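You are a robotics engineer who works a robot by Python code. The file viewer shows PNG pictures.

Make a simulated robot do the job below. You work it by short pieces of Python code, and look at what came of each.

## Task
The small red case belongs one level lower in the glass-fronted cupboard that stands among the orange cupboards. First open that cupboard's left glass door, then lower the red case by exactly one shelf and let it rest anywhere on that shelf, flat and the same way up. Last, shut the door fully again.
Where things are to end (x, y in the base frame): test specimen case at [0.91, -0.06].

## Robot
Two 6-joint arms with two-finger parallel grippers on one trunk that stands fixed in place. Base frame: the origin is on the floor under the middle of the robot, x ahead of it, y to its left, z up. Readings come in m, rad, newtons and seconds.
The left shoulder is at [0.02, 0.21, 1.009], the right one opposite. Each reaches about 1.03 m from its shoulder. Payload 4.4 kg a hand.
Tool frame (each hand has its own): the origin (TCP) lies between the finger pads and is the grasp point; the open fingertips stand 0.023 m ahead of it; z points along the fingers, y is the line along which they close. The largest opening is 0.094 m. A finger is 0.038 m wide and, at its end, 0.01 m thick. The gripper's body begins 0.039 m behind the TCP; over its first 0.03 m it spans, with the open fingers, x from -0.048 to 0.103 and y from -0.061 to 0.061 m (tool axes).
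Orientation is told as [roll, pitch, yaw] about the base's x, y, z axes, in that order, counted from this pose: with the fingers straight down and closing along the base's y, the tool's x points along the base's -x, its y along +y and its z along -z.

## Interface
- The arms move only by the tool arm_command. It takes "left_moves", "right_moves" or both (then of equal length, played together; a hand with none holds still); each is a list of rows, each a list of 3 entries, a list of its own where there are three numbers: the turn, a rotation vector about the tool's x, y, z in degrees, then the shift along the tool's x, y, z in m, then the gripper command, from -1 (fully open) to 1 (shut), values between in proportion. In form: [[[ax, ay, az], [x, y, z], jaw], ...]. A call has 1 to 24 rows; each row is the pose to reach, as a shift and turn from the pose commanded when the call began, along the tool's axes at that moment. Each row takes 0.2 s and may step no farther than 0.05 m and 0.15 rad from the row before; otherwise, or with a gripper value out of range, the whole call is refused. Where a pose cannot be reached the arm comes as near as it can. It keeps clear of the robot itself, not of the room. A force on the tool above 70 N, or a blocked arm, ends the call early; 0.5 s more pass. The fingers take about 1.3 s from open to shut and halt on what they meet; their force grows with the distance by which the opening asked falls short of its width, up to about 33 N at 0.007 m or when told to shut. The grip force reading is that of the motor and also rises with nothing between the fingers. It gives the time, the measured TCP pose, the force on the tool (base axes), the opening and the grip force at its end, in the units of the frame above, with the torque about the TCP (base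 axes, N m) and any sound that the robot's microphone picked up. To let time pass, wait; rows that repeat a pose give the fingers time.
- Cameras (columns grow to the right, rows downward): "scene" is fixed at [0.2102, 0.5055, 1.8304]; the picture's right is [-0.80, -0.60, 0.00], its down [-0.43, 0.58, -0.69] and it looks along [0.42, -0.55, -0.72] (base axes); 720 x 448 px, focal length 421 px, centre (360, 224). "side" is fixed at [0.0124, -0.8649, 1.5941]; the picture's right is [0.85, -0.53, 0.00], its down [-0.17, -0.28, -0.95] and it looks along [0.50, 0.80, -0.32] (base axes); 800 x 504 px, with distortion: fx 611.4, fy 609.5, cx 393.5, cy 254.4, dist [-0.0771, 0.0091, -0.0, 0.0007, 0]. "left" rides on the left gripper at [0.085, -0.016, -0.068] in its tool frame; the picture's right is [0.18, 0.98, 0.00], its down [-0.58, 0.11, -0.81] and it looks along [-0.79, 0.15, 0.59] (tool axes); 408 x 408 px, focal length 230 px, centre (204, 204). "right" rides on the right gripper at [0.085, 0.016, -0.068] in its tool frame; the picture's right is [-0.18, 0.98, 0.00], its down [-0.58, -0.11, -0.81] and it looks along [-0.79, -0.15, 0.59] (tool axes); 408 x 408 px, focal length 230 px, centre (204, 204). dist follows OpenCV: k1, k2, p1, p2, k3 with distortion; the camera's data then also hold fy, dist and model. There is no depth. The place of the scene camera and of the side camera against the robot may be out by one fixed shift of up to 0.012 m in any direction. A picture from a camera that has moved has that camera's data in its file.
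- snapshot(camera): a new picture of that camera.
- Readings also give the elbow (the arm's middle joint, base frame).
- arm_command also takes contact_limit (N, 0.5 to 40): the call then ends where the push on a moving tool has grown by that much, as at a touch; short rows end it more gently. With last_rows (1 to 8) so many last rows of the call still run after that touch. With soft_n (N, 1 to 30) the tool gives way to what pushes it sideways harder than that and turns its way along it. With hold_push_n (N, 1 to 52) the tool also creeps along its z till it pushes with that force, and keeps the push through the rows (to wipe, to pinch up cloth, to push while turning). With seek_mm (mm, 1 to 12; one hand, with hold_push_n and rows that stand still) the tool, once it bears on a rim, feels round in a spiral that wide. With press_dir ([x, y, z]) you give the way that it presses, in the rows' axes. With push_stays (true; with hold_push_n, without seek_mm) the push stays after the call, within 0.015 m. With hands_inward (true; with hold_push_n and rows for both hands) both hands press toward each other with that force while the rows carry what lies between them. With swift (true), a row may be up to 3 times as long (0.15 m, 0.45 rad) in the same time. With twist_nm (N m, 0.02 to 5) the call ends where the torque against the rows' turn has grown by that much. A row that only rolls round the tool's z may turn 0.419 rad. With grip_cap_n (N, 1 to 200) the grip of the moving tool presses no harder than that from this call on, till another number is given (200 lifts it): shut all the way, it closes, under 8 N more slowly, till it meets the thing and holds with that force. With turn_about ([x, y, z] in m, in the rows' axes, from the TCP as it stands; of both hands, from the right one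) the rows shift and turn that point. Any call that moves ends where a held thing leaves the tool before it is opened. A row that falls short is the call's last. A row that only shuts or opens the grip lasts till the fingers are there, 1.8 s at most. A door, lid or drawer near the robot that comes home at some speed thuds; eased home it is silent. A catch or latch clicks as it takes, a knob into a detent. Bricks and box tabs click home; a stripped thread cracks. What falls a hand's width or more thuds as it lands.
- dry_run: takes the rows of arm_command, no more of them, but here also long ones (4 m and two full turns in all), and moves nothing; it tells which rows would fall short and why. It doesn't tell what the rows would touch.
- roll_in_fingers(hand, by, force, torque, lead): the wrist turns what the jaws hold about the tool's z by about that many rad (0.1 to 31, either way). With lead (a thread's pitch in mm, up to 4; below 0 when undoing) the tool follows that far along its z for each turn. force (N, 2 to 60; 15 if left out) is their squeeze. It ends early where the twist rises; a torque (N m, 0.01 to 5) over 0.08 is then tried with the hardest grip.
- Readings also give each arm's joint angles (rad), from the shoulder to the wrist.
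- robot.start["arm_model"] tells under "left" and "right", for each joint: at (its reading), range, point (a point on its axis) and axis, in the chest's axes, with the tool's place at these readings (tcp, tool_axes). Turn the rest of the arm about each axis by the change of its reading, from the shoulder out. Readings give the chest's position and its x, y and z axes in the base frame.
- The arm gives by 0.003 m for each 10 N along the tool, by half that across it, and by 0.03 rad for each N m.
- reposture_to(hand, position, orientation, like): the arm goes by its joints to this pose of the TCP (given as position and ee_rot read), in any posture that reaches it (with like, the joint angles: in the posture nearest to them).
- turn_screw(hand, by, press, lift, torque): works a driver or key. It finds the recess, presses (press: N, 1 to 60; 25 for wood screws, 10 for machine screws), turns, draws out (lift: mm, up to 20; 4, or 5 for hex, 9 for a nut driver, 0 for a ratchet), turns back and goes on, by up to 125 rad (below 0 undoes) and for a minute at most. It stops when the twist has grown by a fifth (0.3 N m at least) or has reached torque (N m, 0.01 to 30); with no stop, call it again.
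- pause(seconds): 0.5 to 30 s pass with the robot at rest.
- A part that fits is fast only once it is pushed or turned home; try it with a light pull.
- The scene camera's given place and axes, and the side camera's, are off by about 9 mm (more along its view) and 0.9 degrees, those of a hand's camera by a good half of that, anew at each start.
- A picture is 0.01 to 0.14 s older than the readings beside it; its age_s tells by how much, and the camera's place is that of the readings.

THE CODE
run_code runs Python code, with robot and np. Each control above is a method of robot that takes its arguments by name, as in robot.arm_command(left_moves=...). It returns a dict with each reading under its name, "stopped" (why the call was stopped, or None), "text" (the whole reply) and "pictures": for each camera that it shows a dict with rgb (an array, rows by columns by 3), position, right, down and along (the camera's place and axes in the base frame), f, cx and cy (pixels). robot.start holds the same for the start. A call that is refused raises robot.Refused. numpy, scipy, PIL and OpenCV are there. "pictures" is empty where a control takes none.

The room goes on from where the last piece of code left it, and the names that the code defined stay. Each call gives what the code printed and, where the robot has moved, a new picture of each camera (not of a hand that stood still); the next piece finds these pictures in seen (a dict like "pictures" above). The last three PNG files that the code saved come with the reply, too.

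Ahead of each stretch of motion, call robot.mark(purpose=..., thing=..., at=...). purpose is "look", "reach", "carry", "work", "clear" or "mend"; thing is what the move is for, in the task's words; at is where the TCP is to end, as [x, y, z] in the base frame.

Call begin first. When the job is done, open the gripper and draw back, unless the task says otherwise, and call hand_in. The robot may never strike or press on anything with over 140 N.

Request:
begin()

```text
The code runs in /workdir/runs/start0.
time: 0.0
left_position: [0.3431, 0.1322, 1.4756]
left_ee_rot: [-0.002, 0.001, 0.0]
left_ft_force: [0.6, 0.2, 0.0]
left_wrist_torque: [0.0, -0.01, 0.03]
left_opening: 0.094
left_grip_force: 0.2
left_joint angles: [-0.895, 0.07, 0.0, 1.342, -0.236, 1.995, 0.827]
left_elbow: [0.0651, 0.3172, 1.464]
right_position: [0.4004, -0.2007, 1.4762]
right_ee_rot: [0.0, 0.001, 0.0]
right_ft_force: [-0.2, 0.8, 1.0]
right_wrist_torque: [-0.01, 0.01, 0.01]
right_opening: 0.0941
right_grip_force: 0.2
right_joint angles: [-0.693, 0.11, 0.0, 1.237, -0.295, 2.005, 0.597]
right_elbow: [0.0903, -0.3143, 1.4614]
chest position: [0.0007, -0.0006, 1.0087]
chest axes: [[1.0, 0.0, 0.0], [0.0, 1.0, 0.0], [0.0, 0.0, 1.0]]
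at 0 s; pictures: scene, right, left, side
```

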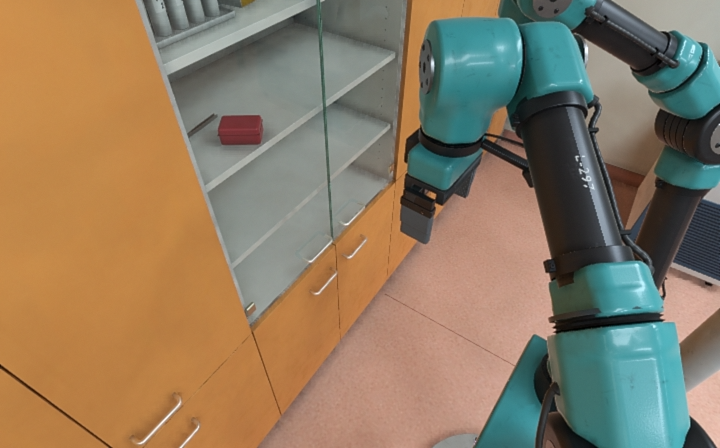

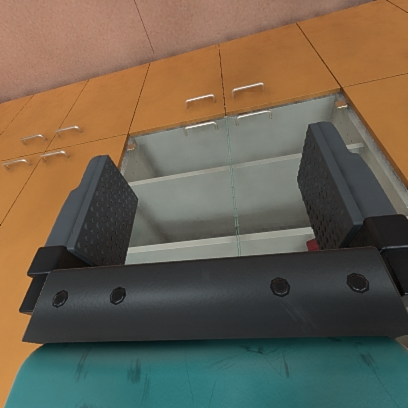

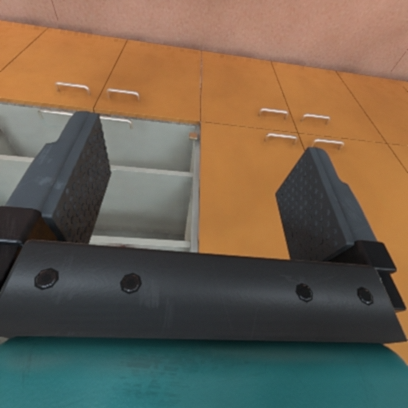

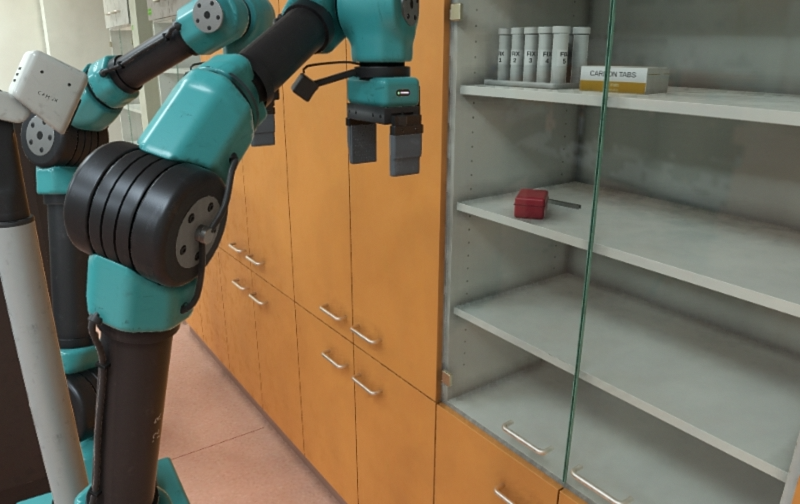

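```python
import numpy as np, cv2, json
from PIL import Image
S=robot.start
print(S.keys())
for k,v in S['pictures'].items():
    print(k,{a:(b if a!='rgb' else b.shape) for a,b in v.items()})
print(json.dumps(S['arm_model'],default=lambda o:np.array(o).tolist()))
def save(pic,name,box=None,sc=3):
    im=Image.fromarray(np.array(pic['rgb']).astype(np.uint8))
    if box: im=im.crop(box)
    im=im.resize((int(im.width*sc),int(im.height*sc)),Image.BICUBIC); im.save(name)
P0=S['pictures']
save(P0['scene'],'a.png',(120,0,440,340),4)
save(P0['side'],'b.png',(420,0,800,504),3)
import os; print(os.getcwd(), os.listdir('.'))
```

```text
dict_keys(['stopped', 'text', 'time', 'left_position', 'left_ee_rot', 'left_ft_force', 'left_wrist_torque', 'left_opening', 'left_grip_force', 'left_joint angles', 'left_elbow', 'right_position', 'right_ee_rot', 'right_ft_force', 'right_wrist_torque', 'right_opening', 'right_grip_force', 'right_joint angles', 'right_elbow', 'chest position', 'chest axes', 'pictures', 'arm_model'])
scene {'position': array([0.2102, 0.5055, 1.8304]), 'right': array([-0.7998, -0.6003,  0.    ]), 'down': array([-0.4335,  0.5776, -0.6917]), 'along': array([ 0.4152, -0.5532, -0.7222]), 'f': 421.1, 'cx': 360.0, 'cy': 224.0, 'age_s': 0.098, 'rgb': (448, 720, 3)}
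right {'position': array([ 0.3146, -0.1845,  1.5463]), 'right': array([0.1841, 0.983 , 0.0012]), 'down': array([ 0.581 , -0.1098,  0.8064]), 'along': array([ 0.7928, -0.1478, -0.5913]), 'f': 230.0, 'cx': 204.0, 'cy': 204.0, 'age_s': 0.076, 'rgb': (408, 408, 3)}
left {'position': array([0.2566, 0.1165, 1.544 ]), 'right': array([-0.1841,  0.9829, -0.002 ]), 'down': array([0.5813, 0.1105, 0.8062]), 'along': array([ 0.7926,  0.1472, -0.5917]), 'f': 230.0, 'cx': 204.0, 'cy': 204.0, 'age_s': 0.097, 'rgb': (408, 408, 3)}
side {'position': array([ 0.0124, -0.8649,  1.5941]), 'right': array([ 0.8506, -0.5259,  0.    ]), 'down': array([-0.1702, -0.2752, -0.9462]), 'along': array([ 0.4976,  0.8048, -0.3236]), 'f': 611.4, 'cx': 393.5, 'cy': 254.4, 'fy': 609.5, 'dist': array([-0.0771,  0.0091, -0.    ,  0.0007,  0.    ]), 'model': 'radial', 'age_s': 0.078, 'rgb': (504, 800, 3)}
{"left": {"at": [-0.89623, 0.07051, 0.0, 1.34181, -0.23614, 1.99474, 0.82729], "range": [[-2.25147, 2.25147], [-1.46608, 2.05949], [0.0, 0.0], [0.03491, 2.56563], [-2.86234, 2.86234], [-2.00713, 2.00713], [-3.00197, 3.00197]], "point": [[0.02, 0.1484, -0.1677], [0.02, 0.2096, 0.0], [0.0262, 0.2504, 0.1341], [0.0661, 0.3144, 0.4552], [0.1352, 0.2536, 0.5404], [0.3425, 0.1326, 0.6443], [0.3425, 0.1325, 0.5743]], "axis": [[0.0, 0.3429, 0.9394], [0.7809, 0.5868, -0.2142], [0.0, 0.0, 0.0], [0.7809, 0.5868, -0.2142], [-0.6168, 0.6703, -0.4127], [0.7362, 0.6768, -0.0011], [-0.0001, 0.0018, 1.0]], "slides": [false, false, false, false, false, false, false], "tcp": [0.3426, 0.1323, 0.4673], "tool_axes": [[-1.0, 0.0001, -0.0001], [0.0001, 1.0, -0.0018], [0.0001, -0.0018, -1.0]]}, "right": {"at": [-0.69324, 0.10926, 0.0, 1.23814, -0.29461, 2.00538, 0.59655], "range": [[-2.25147, 2.25147], [-1.46608, 2.05949], [0.0, 0.0],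 [0.03491, 2.56563], [-2.86234, 2.86234], [-2.00713, 2.00713], [-3.00197, 3.00197]], "point": [[0.02, -0.1484, -0.1677], [0.02, -0.2096, 0.0], [0.0318, -0.2482, 0.1343], [0.0906, -0.3124, 0.4525], [0.1725, -0.2712, 0.5381], [0.4011, -0.2013, 0.6443], [0.4012, -0.2012, 0.5743]], "axis": [[0.0, 0.3429, -0.9394], [-0.639, 0.7226, 0.2638], [0.0, 0.0, 0.0], [-0.639, 0.7226, 0.2638], [0.7501, 0.5094, 0.4217], [-0.562, 0.8272, 0.0005], [0.0004, 0.0008, -1.0]], "slides": [false, false, false, false, false, false, false], "tcp": [0.4012, -0.2011, 0.4673], "tool_axes": [[-1.0, -0.0003, -0.0004], [-0.0003, 1.0, 0.0008], [0.0004, 0.0008, -1.0]]}}
/workdir/runs/start0 ['now.json', '.link', '.new', 'a.png', '.mark', '.shown', 'printed.txt', 'pics', 'b.png']
at 0 s; pictures: a.png, b.png
```

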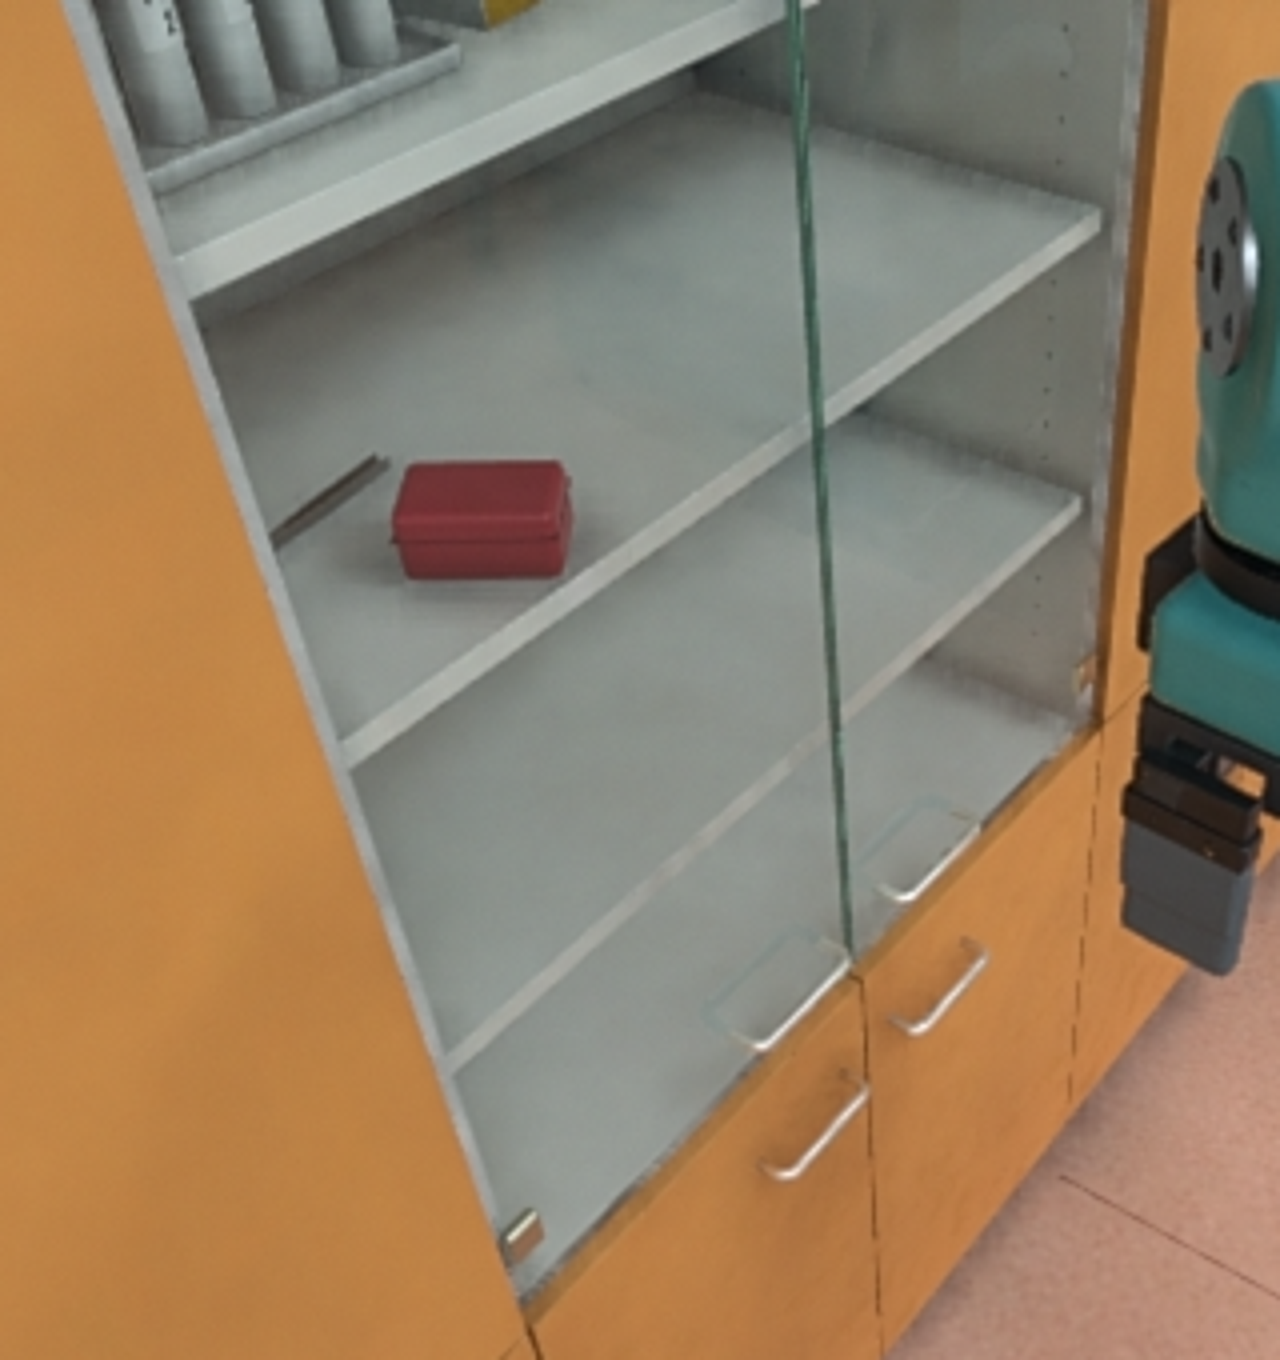

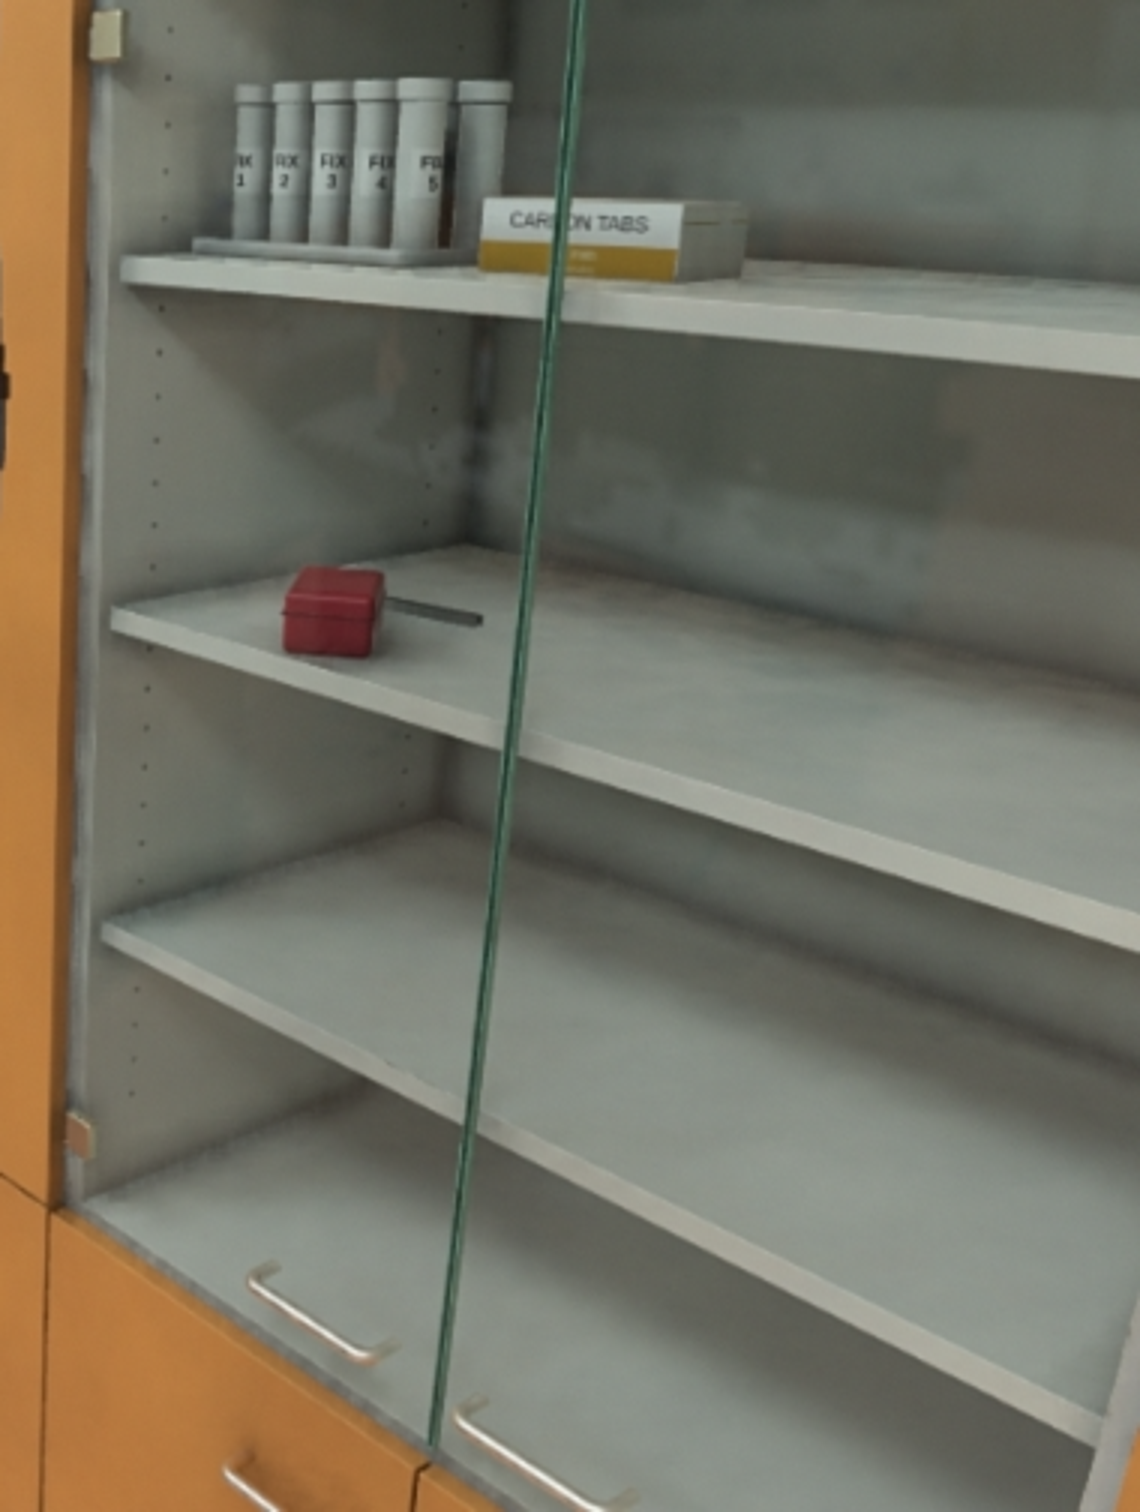

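```python
from PIL import ImageDraw
def crop(pic,box,sc,grid=10):
    im=Image.fromarray(np.array(pic['rgb']).astype(np.uint8)).crop(box)
    im=im.resize((int(im.width*sc),int(im.height*sc)),Image.BICUBIC)
    d=ImageDraw.Draw(im)
    for x in range((box[0]//grid+1)*grid,box[2],grid):
        X=(x-box[0])*sc; d.line([(X,0),(X,6)],fill='yellow'); d.text((X+2,6),str(x),fill='yellow')
    for y in range((box[1]//grid+1)*grid,box[3],grid):
        Y=(y-box[1])*sc; d.line([(0,Y),(6,Y)],fill='yellow'); d.text((8,Y-5),str(y),fill='yellow')
    return im
def tile(ims,name):
    W=sum(i.width for i in ims);H=max(i.height for i in ims)
    o=Image.new('RGB',(W,H));x=0
    for i in ims:o.paste(i,(x,0));x+=i.width
    o.save(name)
crop(P0['scene'],(230,190,380,350),8).save('a.png')
crop(P0['side'],(420,360,640,504),7).save('b.png')
tile([crop(P0['right'],(170,60,370,180),5),crop(P0['left'],(30,60,220,200),5)],'c.png')
```

```text
at 0 s; pictures: a.png, b.png, c.png
```

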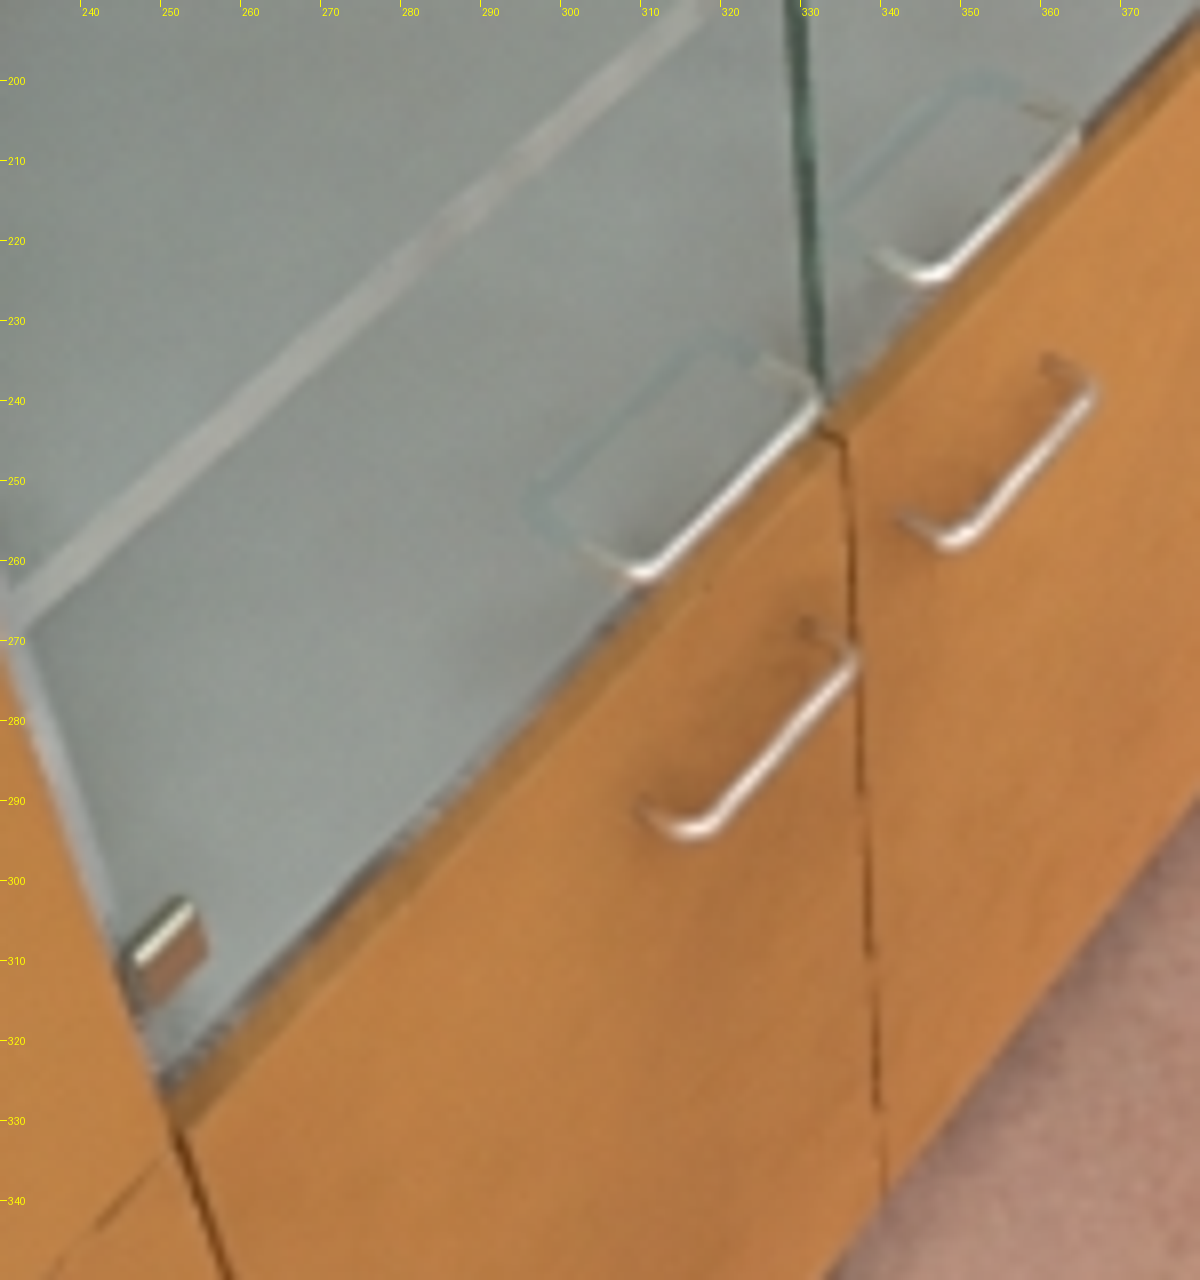

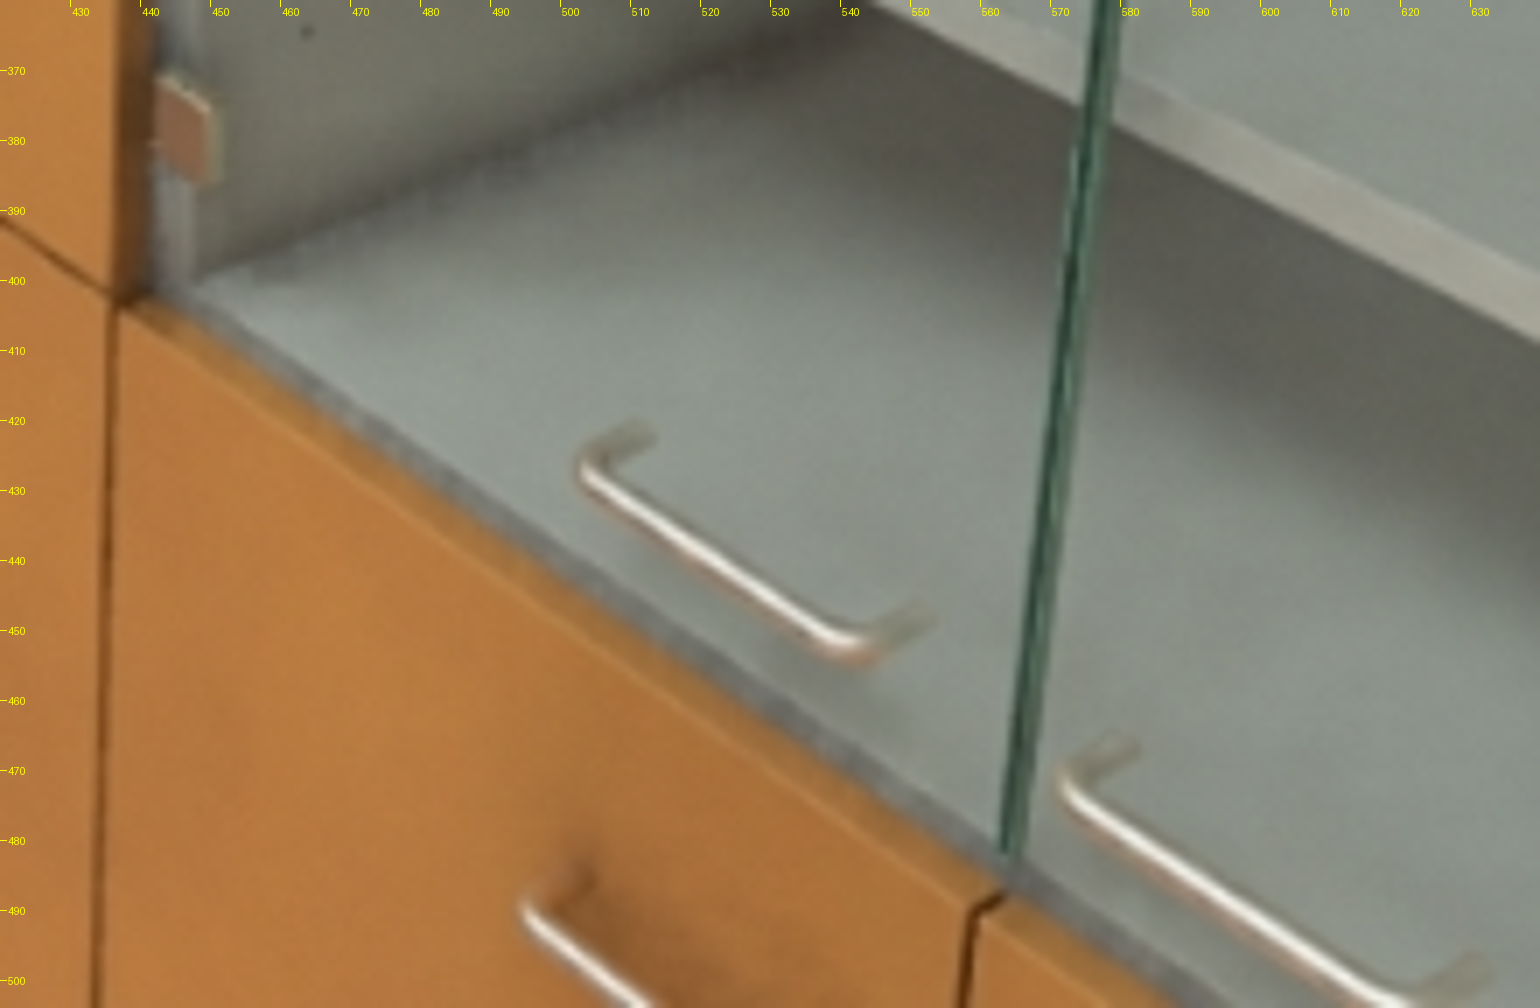

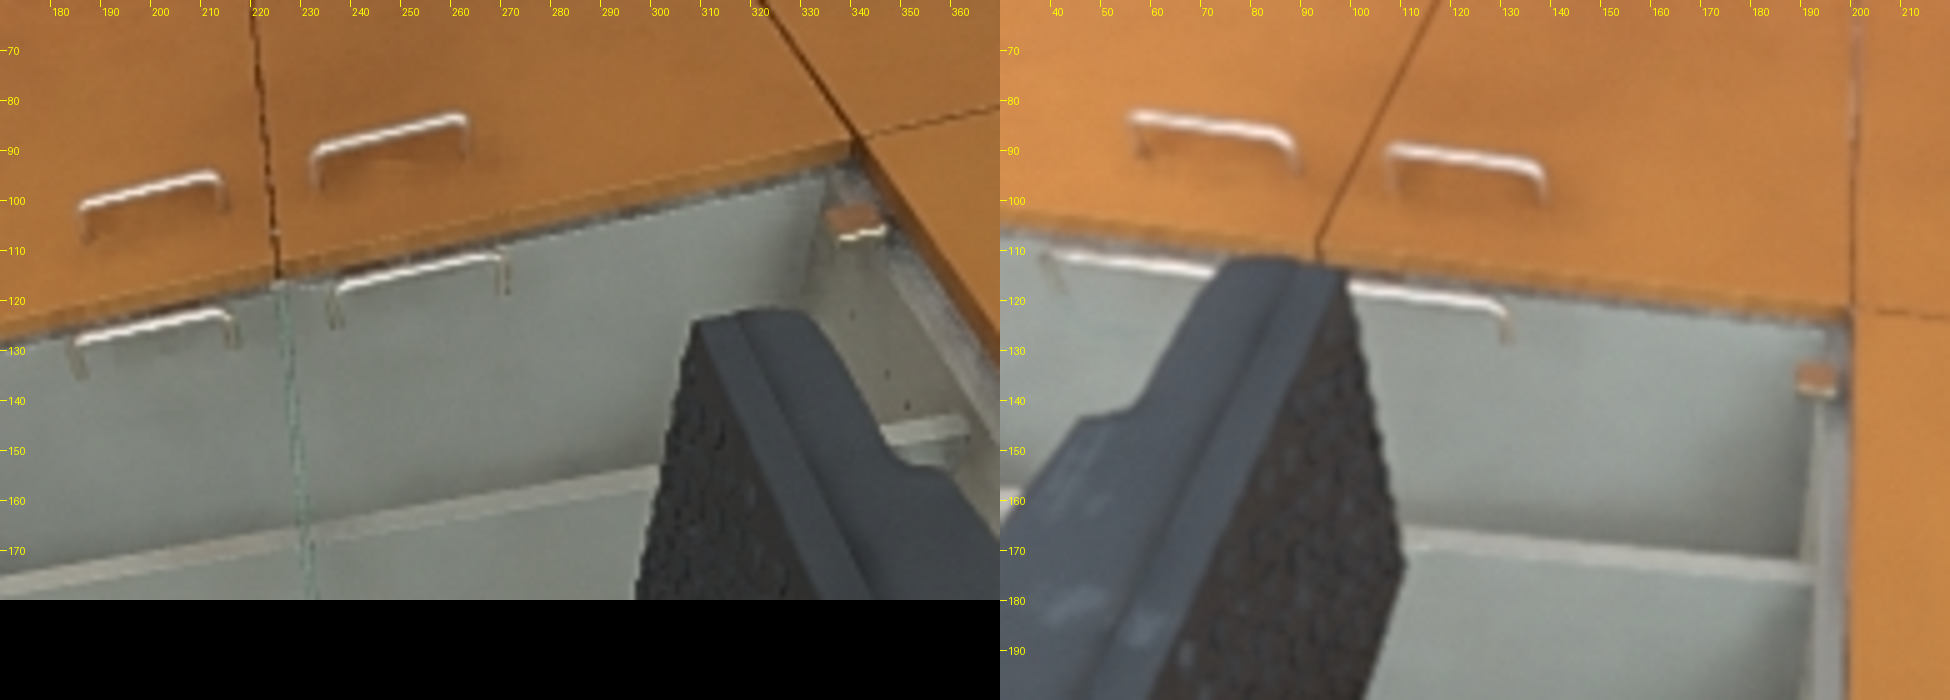

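```python
def ray(pic,u,v):
    f=pic['f'];fy=pic.get('fy',f)
    if 'dist' in pic:
        K=np.array([[f,0,pic['cx']],[0,fy,pic['cy']],[0,0,1]])
        x,y=cv2.undistortPoints(np.array([[[u,v]]],float),K,np.array(pic['dist'],float))[0,0]
    else: x,y=(u-pic['cx'])/f,(v-pic['cy'])/fy
    d=np.array(pic['along'])+x*np.array(pic['right'])+y*np.array(pic['down'])
    return np.array(pic['position']),d/np.linalg.norm(d)
def proj(pic,p):
    q=np.array(p)-pic['position'];z=q@pic['along'];x=q@pic['right']/z;y=q@pic['down']/z
    if 'dist' in pic:
        k1,k2,p1,p2,k3=pic['dist'];r=x*x+y*y;s=1+k1*r+k2*r*r+k3*r**3
        x,y=x*s+2*p1*x*y+p2*(r+2*x*x),y*s+p1*(r+2*y*y)+2*p2*x*y
    return np.array([pic['cx']+pic['f']*x,pic['cy']+pic.get('fy',pic['f'])*y])
def tri(obs):
    A=np.zeros((3,3));b=np.zeros(3)
    for pic,u,v in obs:
        o,d=ray(pic,u,v);M=np.eye(3)-np.outer(d,d);A+=M;b+=M@o
    p=np.linalg.solve(A,b)
    return p,[np.round(proj(pic,p)-(u,v),1).tolist() for pic,u,v in obs]
def hit(pic,u,v,ax,val):
    o,d=ray(pic,u,v);return o+d*(val-o[ax])/d[ax]
sc,sd,R0,L0=P0['scene'],P0['side'],P0['right'],P0['left']
F={
'hL_footL':[(sc,303,258),(sd,512,422),(R0,270.8,118),(L0,131.3,128.5)],
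'hL_footR':[(sc,325.5,235.5),(sd,552,448),(R0,237,125)],
'hL_cornL':[(sc,310,262.5),(sd,501.5,426),(R0,270.3,110.3),(L0,131.3,121)],
'hL_cornR':[(sc,333,239.5),(sd,541,453.5),(R0,236.2,118)],
'hR_footL':[(sc,339.5,222),(sd,581.5,466.5),(R0,216.8,129)],
'hR_cornL':[(sc,346.5,225.5),(sd,570,471.5),(R0,216,121.5)],
'lowL_footL':[(sc,310.5,291),(sd,503,485.5),(R0,263,91),(L0,138.5,99.5)],
'lowL_cornL':[(sc,317,295),(sd,493.5,489),(R0,263,83),(L0,138.5,93.5)],
'lowL_footR':[(sc,331,268.5),(R0,233.5,96.5),(L0,108.7,97.5)],
'lowR_footL':[(sc,343,255),(R0,214.8,101.5),(L0,89.5,94)],
'lowR_footR':[(sc,361,235.5),(R0,187.5,107.5),(L0,59,90.5)],
'seamtop':[(sc,335.5,245),(sd,559.3,490.5),(R0,225,112),(L0,93.2,108.3)],
'glassbot':[(sc,332.5,240),(sd,564.5,482),(R0,226,117)],
'cornerL':[(sc,252.5,332),(sd,436.5,403.5),(R0,341.5,87.8),(L0,200.3,121.5)],
'hinge':[(sc,251.5,309.5),(sd,446,379),(R0,340.5,103.5),(L0,193,135.5)],
'sh1L':[(sd,420+102/3,924/3),(R0,363,146),],
'sh2L':[(sd,420+112/3,608/3)],
}
for k,o in F.items():
    if len(o)>1:
        p,e=tri(o);print(k,p.round(4),e)
crop(sc,(180,90,290,200),10).save('a.png')
crop(sd,(450,170,600,260),9).save('b.png')
tile([crop(R0,(100,100,408,280),4),crop(L0,(80,140,220,260),5)],'c.png')
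```

```text
hL_footL [ 0.8246 -0.044   0.8249] [[4.1, 2.6], [1.1, -0.3], [-1.2, 0.6], [2.3, 3.4]]
hL_footR [ 0.8367 -0.1556  0.8228] [[2.1, 2.0], [2.5, -0.8], [1.0, 1.2]]
hL_cornL [ 0.7951 -0.0441  0.824 ] [[4.4, 2.9], [1.3, 0.3], [-0.4, 0.6], [1.8, 3.9]]
hL_cornR [ 0.8062 -0.1564  0.8231] [[2.1, 2.1], [3.0, -1.2], [1.0, 1.0]]
hR_footL [ 0.8399 -0.2302  0.8233] [[1.8, 1.6], [2.0, -0.4], [1.0, 1.2]]
hR_cornL [ 0.8087 -0.2293  0.8248] [[2.0, 2.1], [2.0, -0.6], [0.8, 1.7]]
lowL_footL [ 0.8116 -0.0454  0.6594] [[4.3, 2.5], [1.0, 0.1], [-0.8, -0.1], [2.0, 4.5]]
lowL_cornL [ 0.7827 -0.0451  0.6615] [[4.3, 2.6], [0.6, 0.5], [-0.5, 0.7], [1.7, 4.1]]
lowL_footR [ 0.822  -0.1626  0.6537] [[3.8, 2.0], [-1.2, 1.4], [2.5, 3.1]]
lowR_footL [ 0.8301 -0.2399  0.6458] [[3.7, 2.2], [-1.3, 0.6], [2.6, 4.0]]
lowR_footR [ 0.837  -0.357   0.6438] [[3.3, 1.9], [-1.1, 0.7], [2.8, 3.7]]
seamtop [ 0.8221 -0.1973  0.747 ] [[4.6, 2.1], [1.4, 0.7], [-0.1, 0.6], [2.6, 3.9]]
glassbot [ 0.841  -0.1934  0.7611] [[2.3, 2.5], [2.1, -0.9], [0.7, 2.0]]
cornerL [0.803  0.2052 0.7471] [[3.9, 4.4], [0.7, -1.3], [-2.2, 0.5], [0.7, 3.5]]
hinge [0.8123 0.1804 0.8259] [[4.1, 4.2], [1.0, -0.9], [-1.7, 1.0], [1.0, 3.1]]
sh1L [0.8437 0.2003 1.    ] [[0.8, -0.6], [0.3, -0.8]]
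at 0 s; pictures: a.png, b.png, c.png
```

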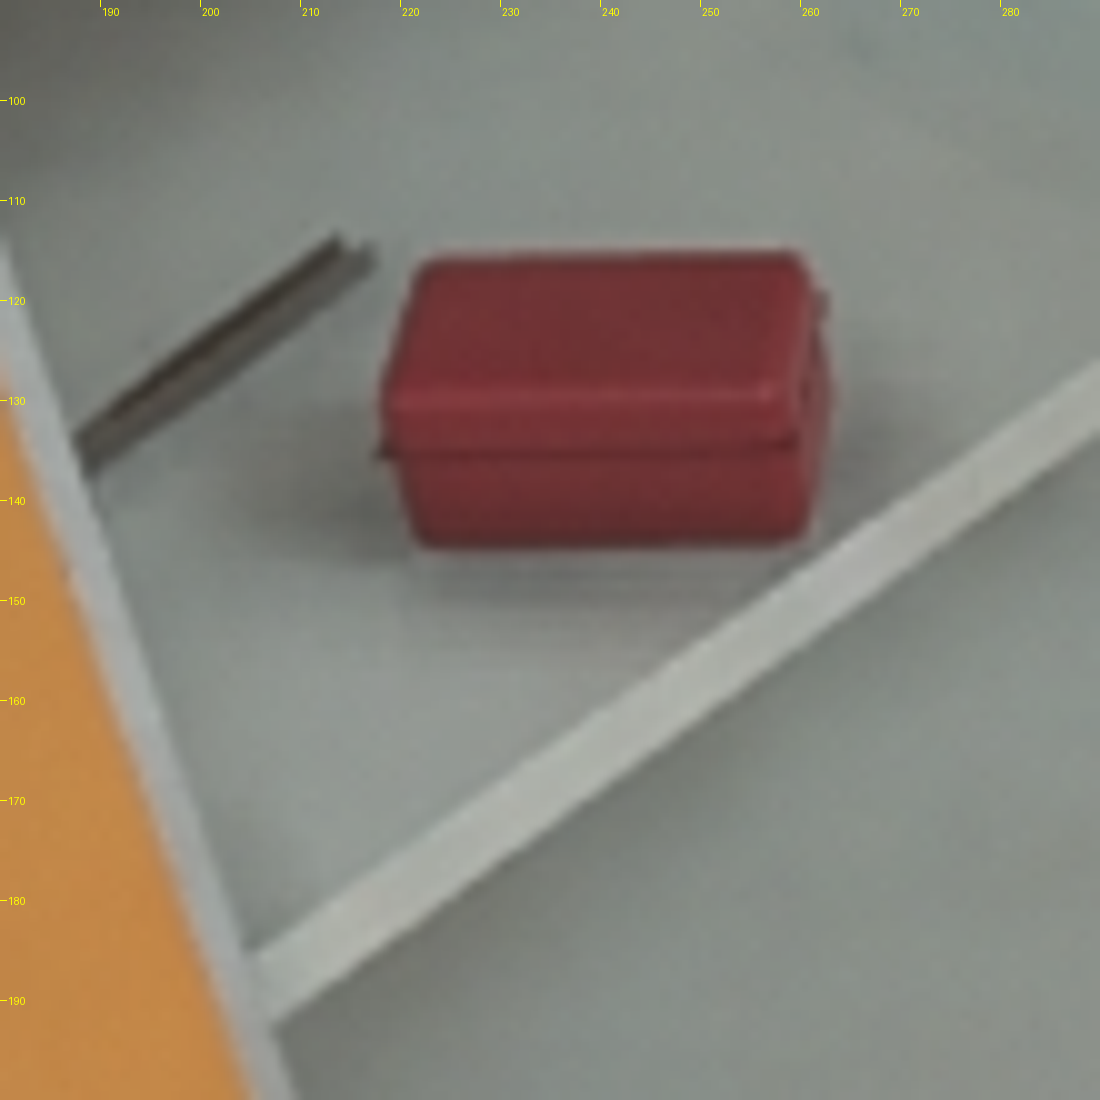

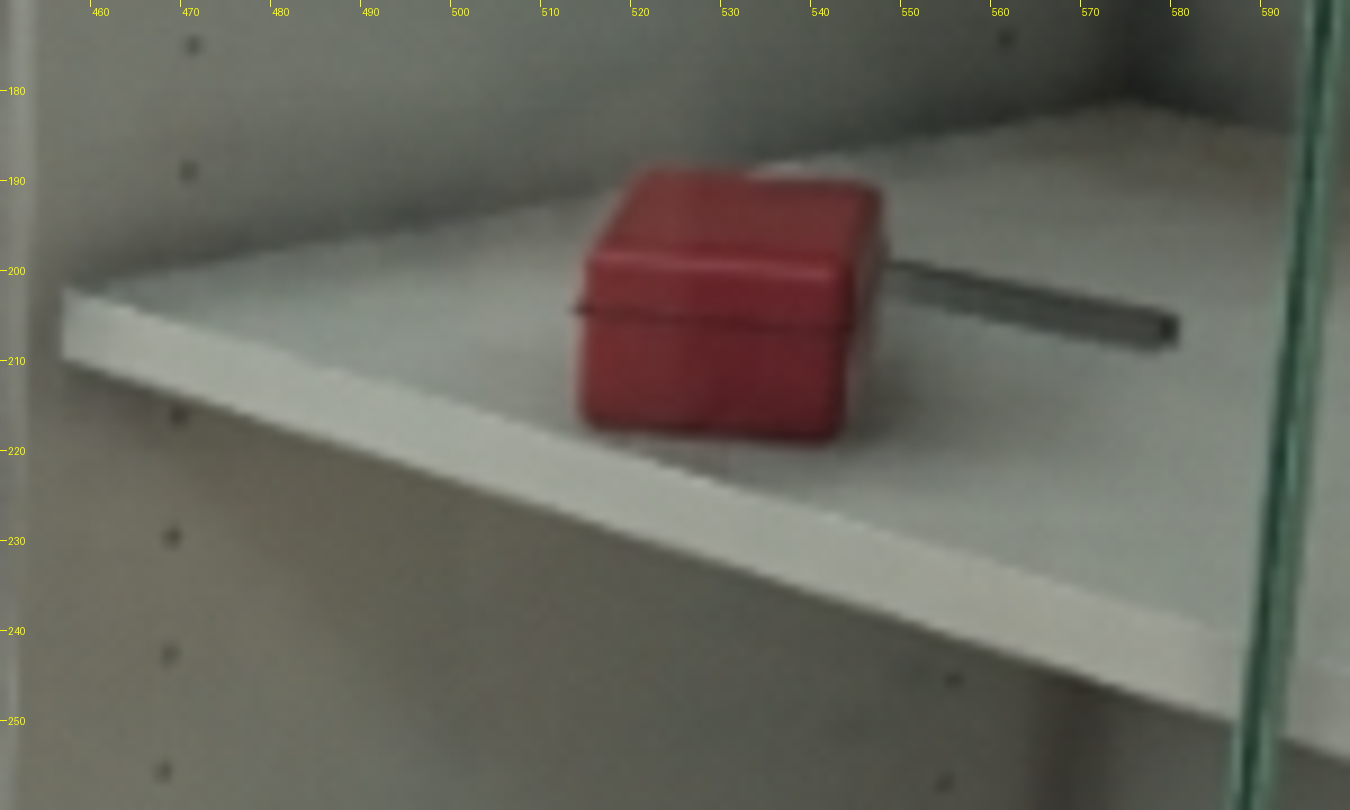

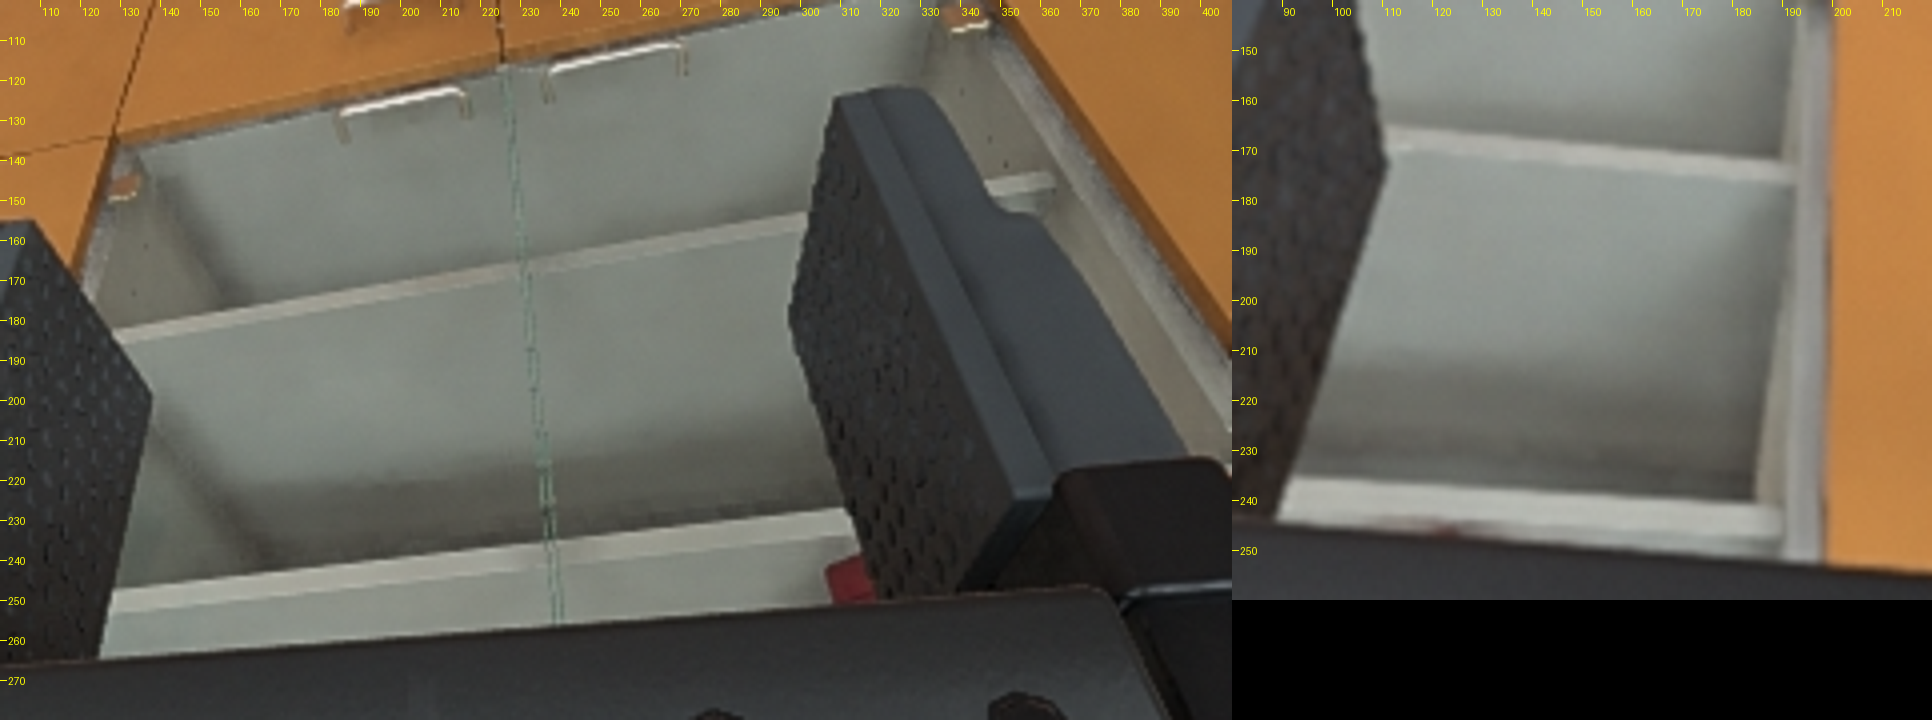

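```python
tile([crop(sc,(370,20,450,260),6),crop(sc,(130,0,270,100),6)],'a.png')
tile([crop(sd,(335,100,435,190),8),crop(sd,(240,100,290,160),8),crop(sd,(440,0,500,110),8)],'b.png')
tile([crop(sd,(440,260,590,330),6),crop(sd,(740,420,800,504),8),crop(R0,(110,20,170,160),6)],'c.png')
```

```text
at 0 s; pictures: a.png, b.png, c.png
```

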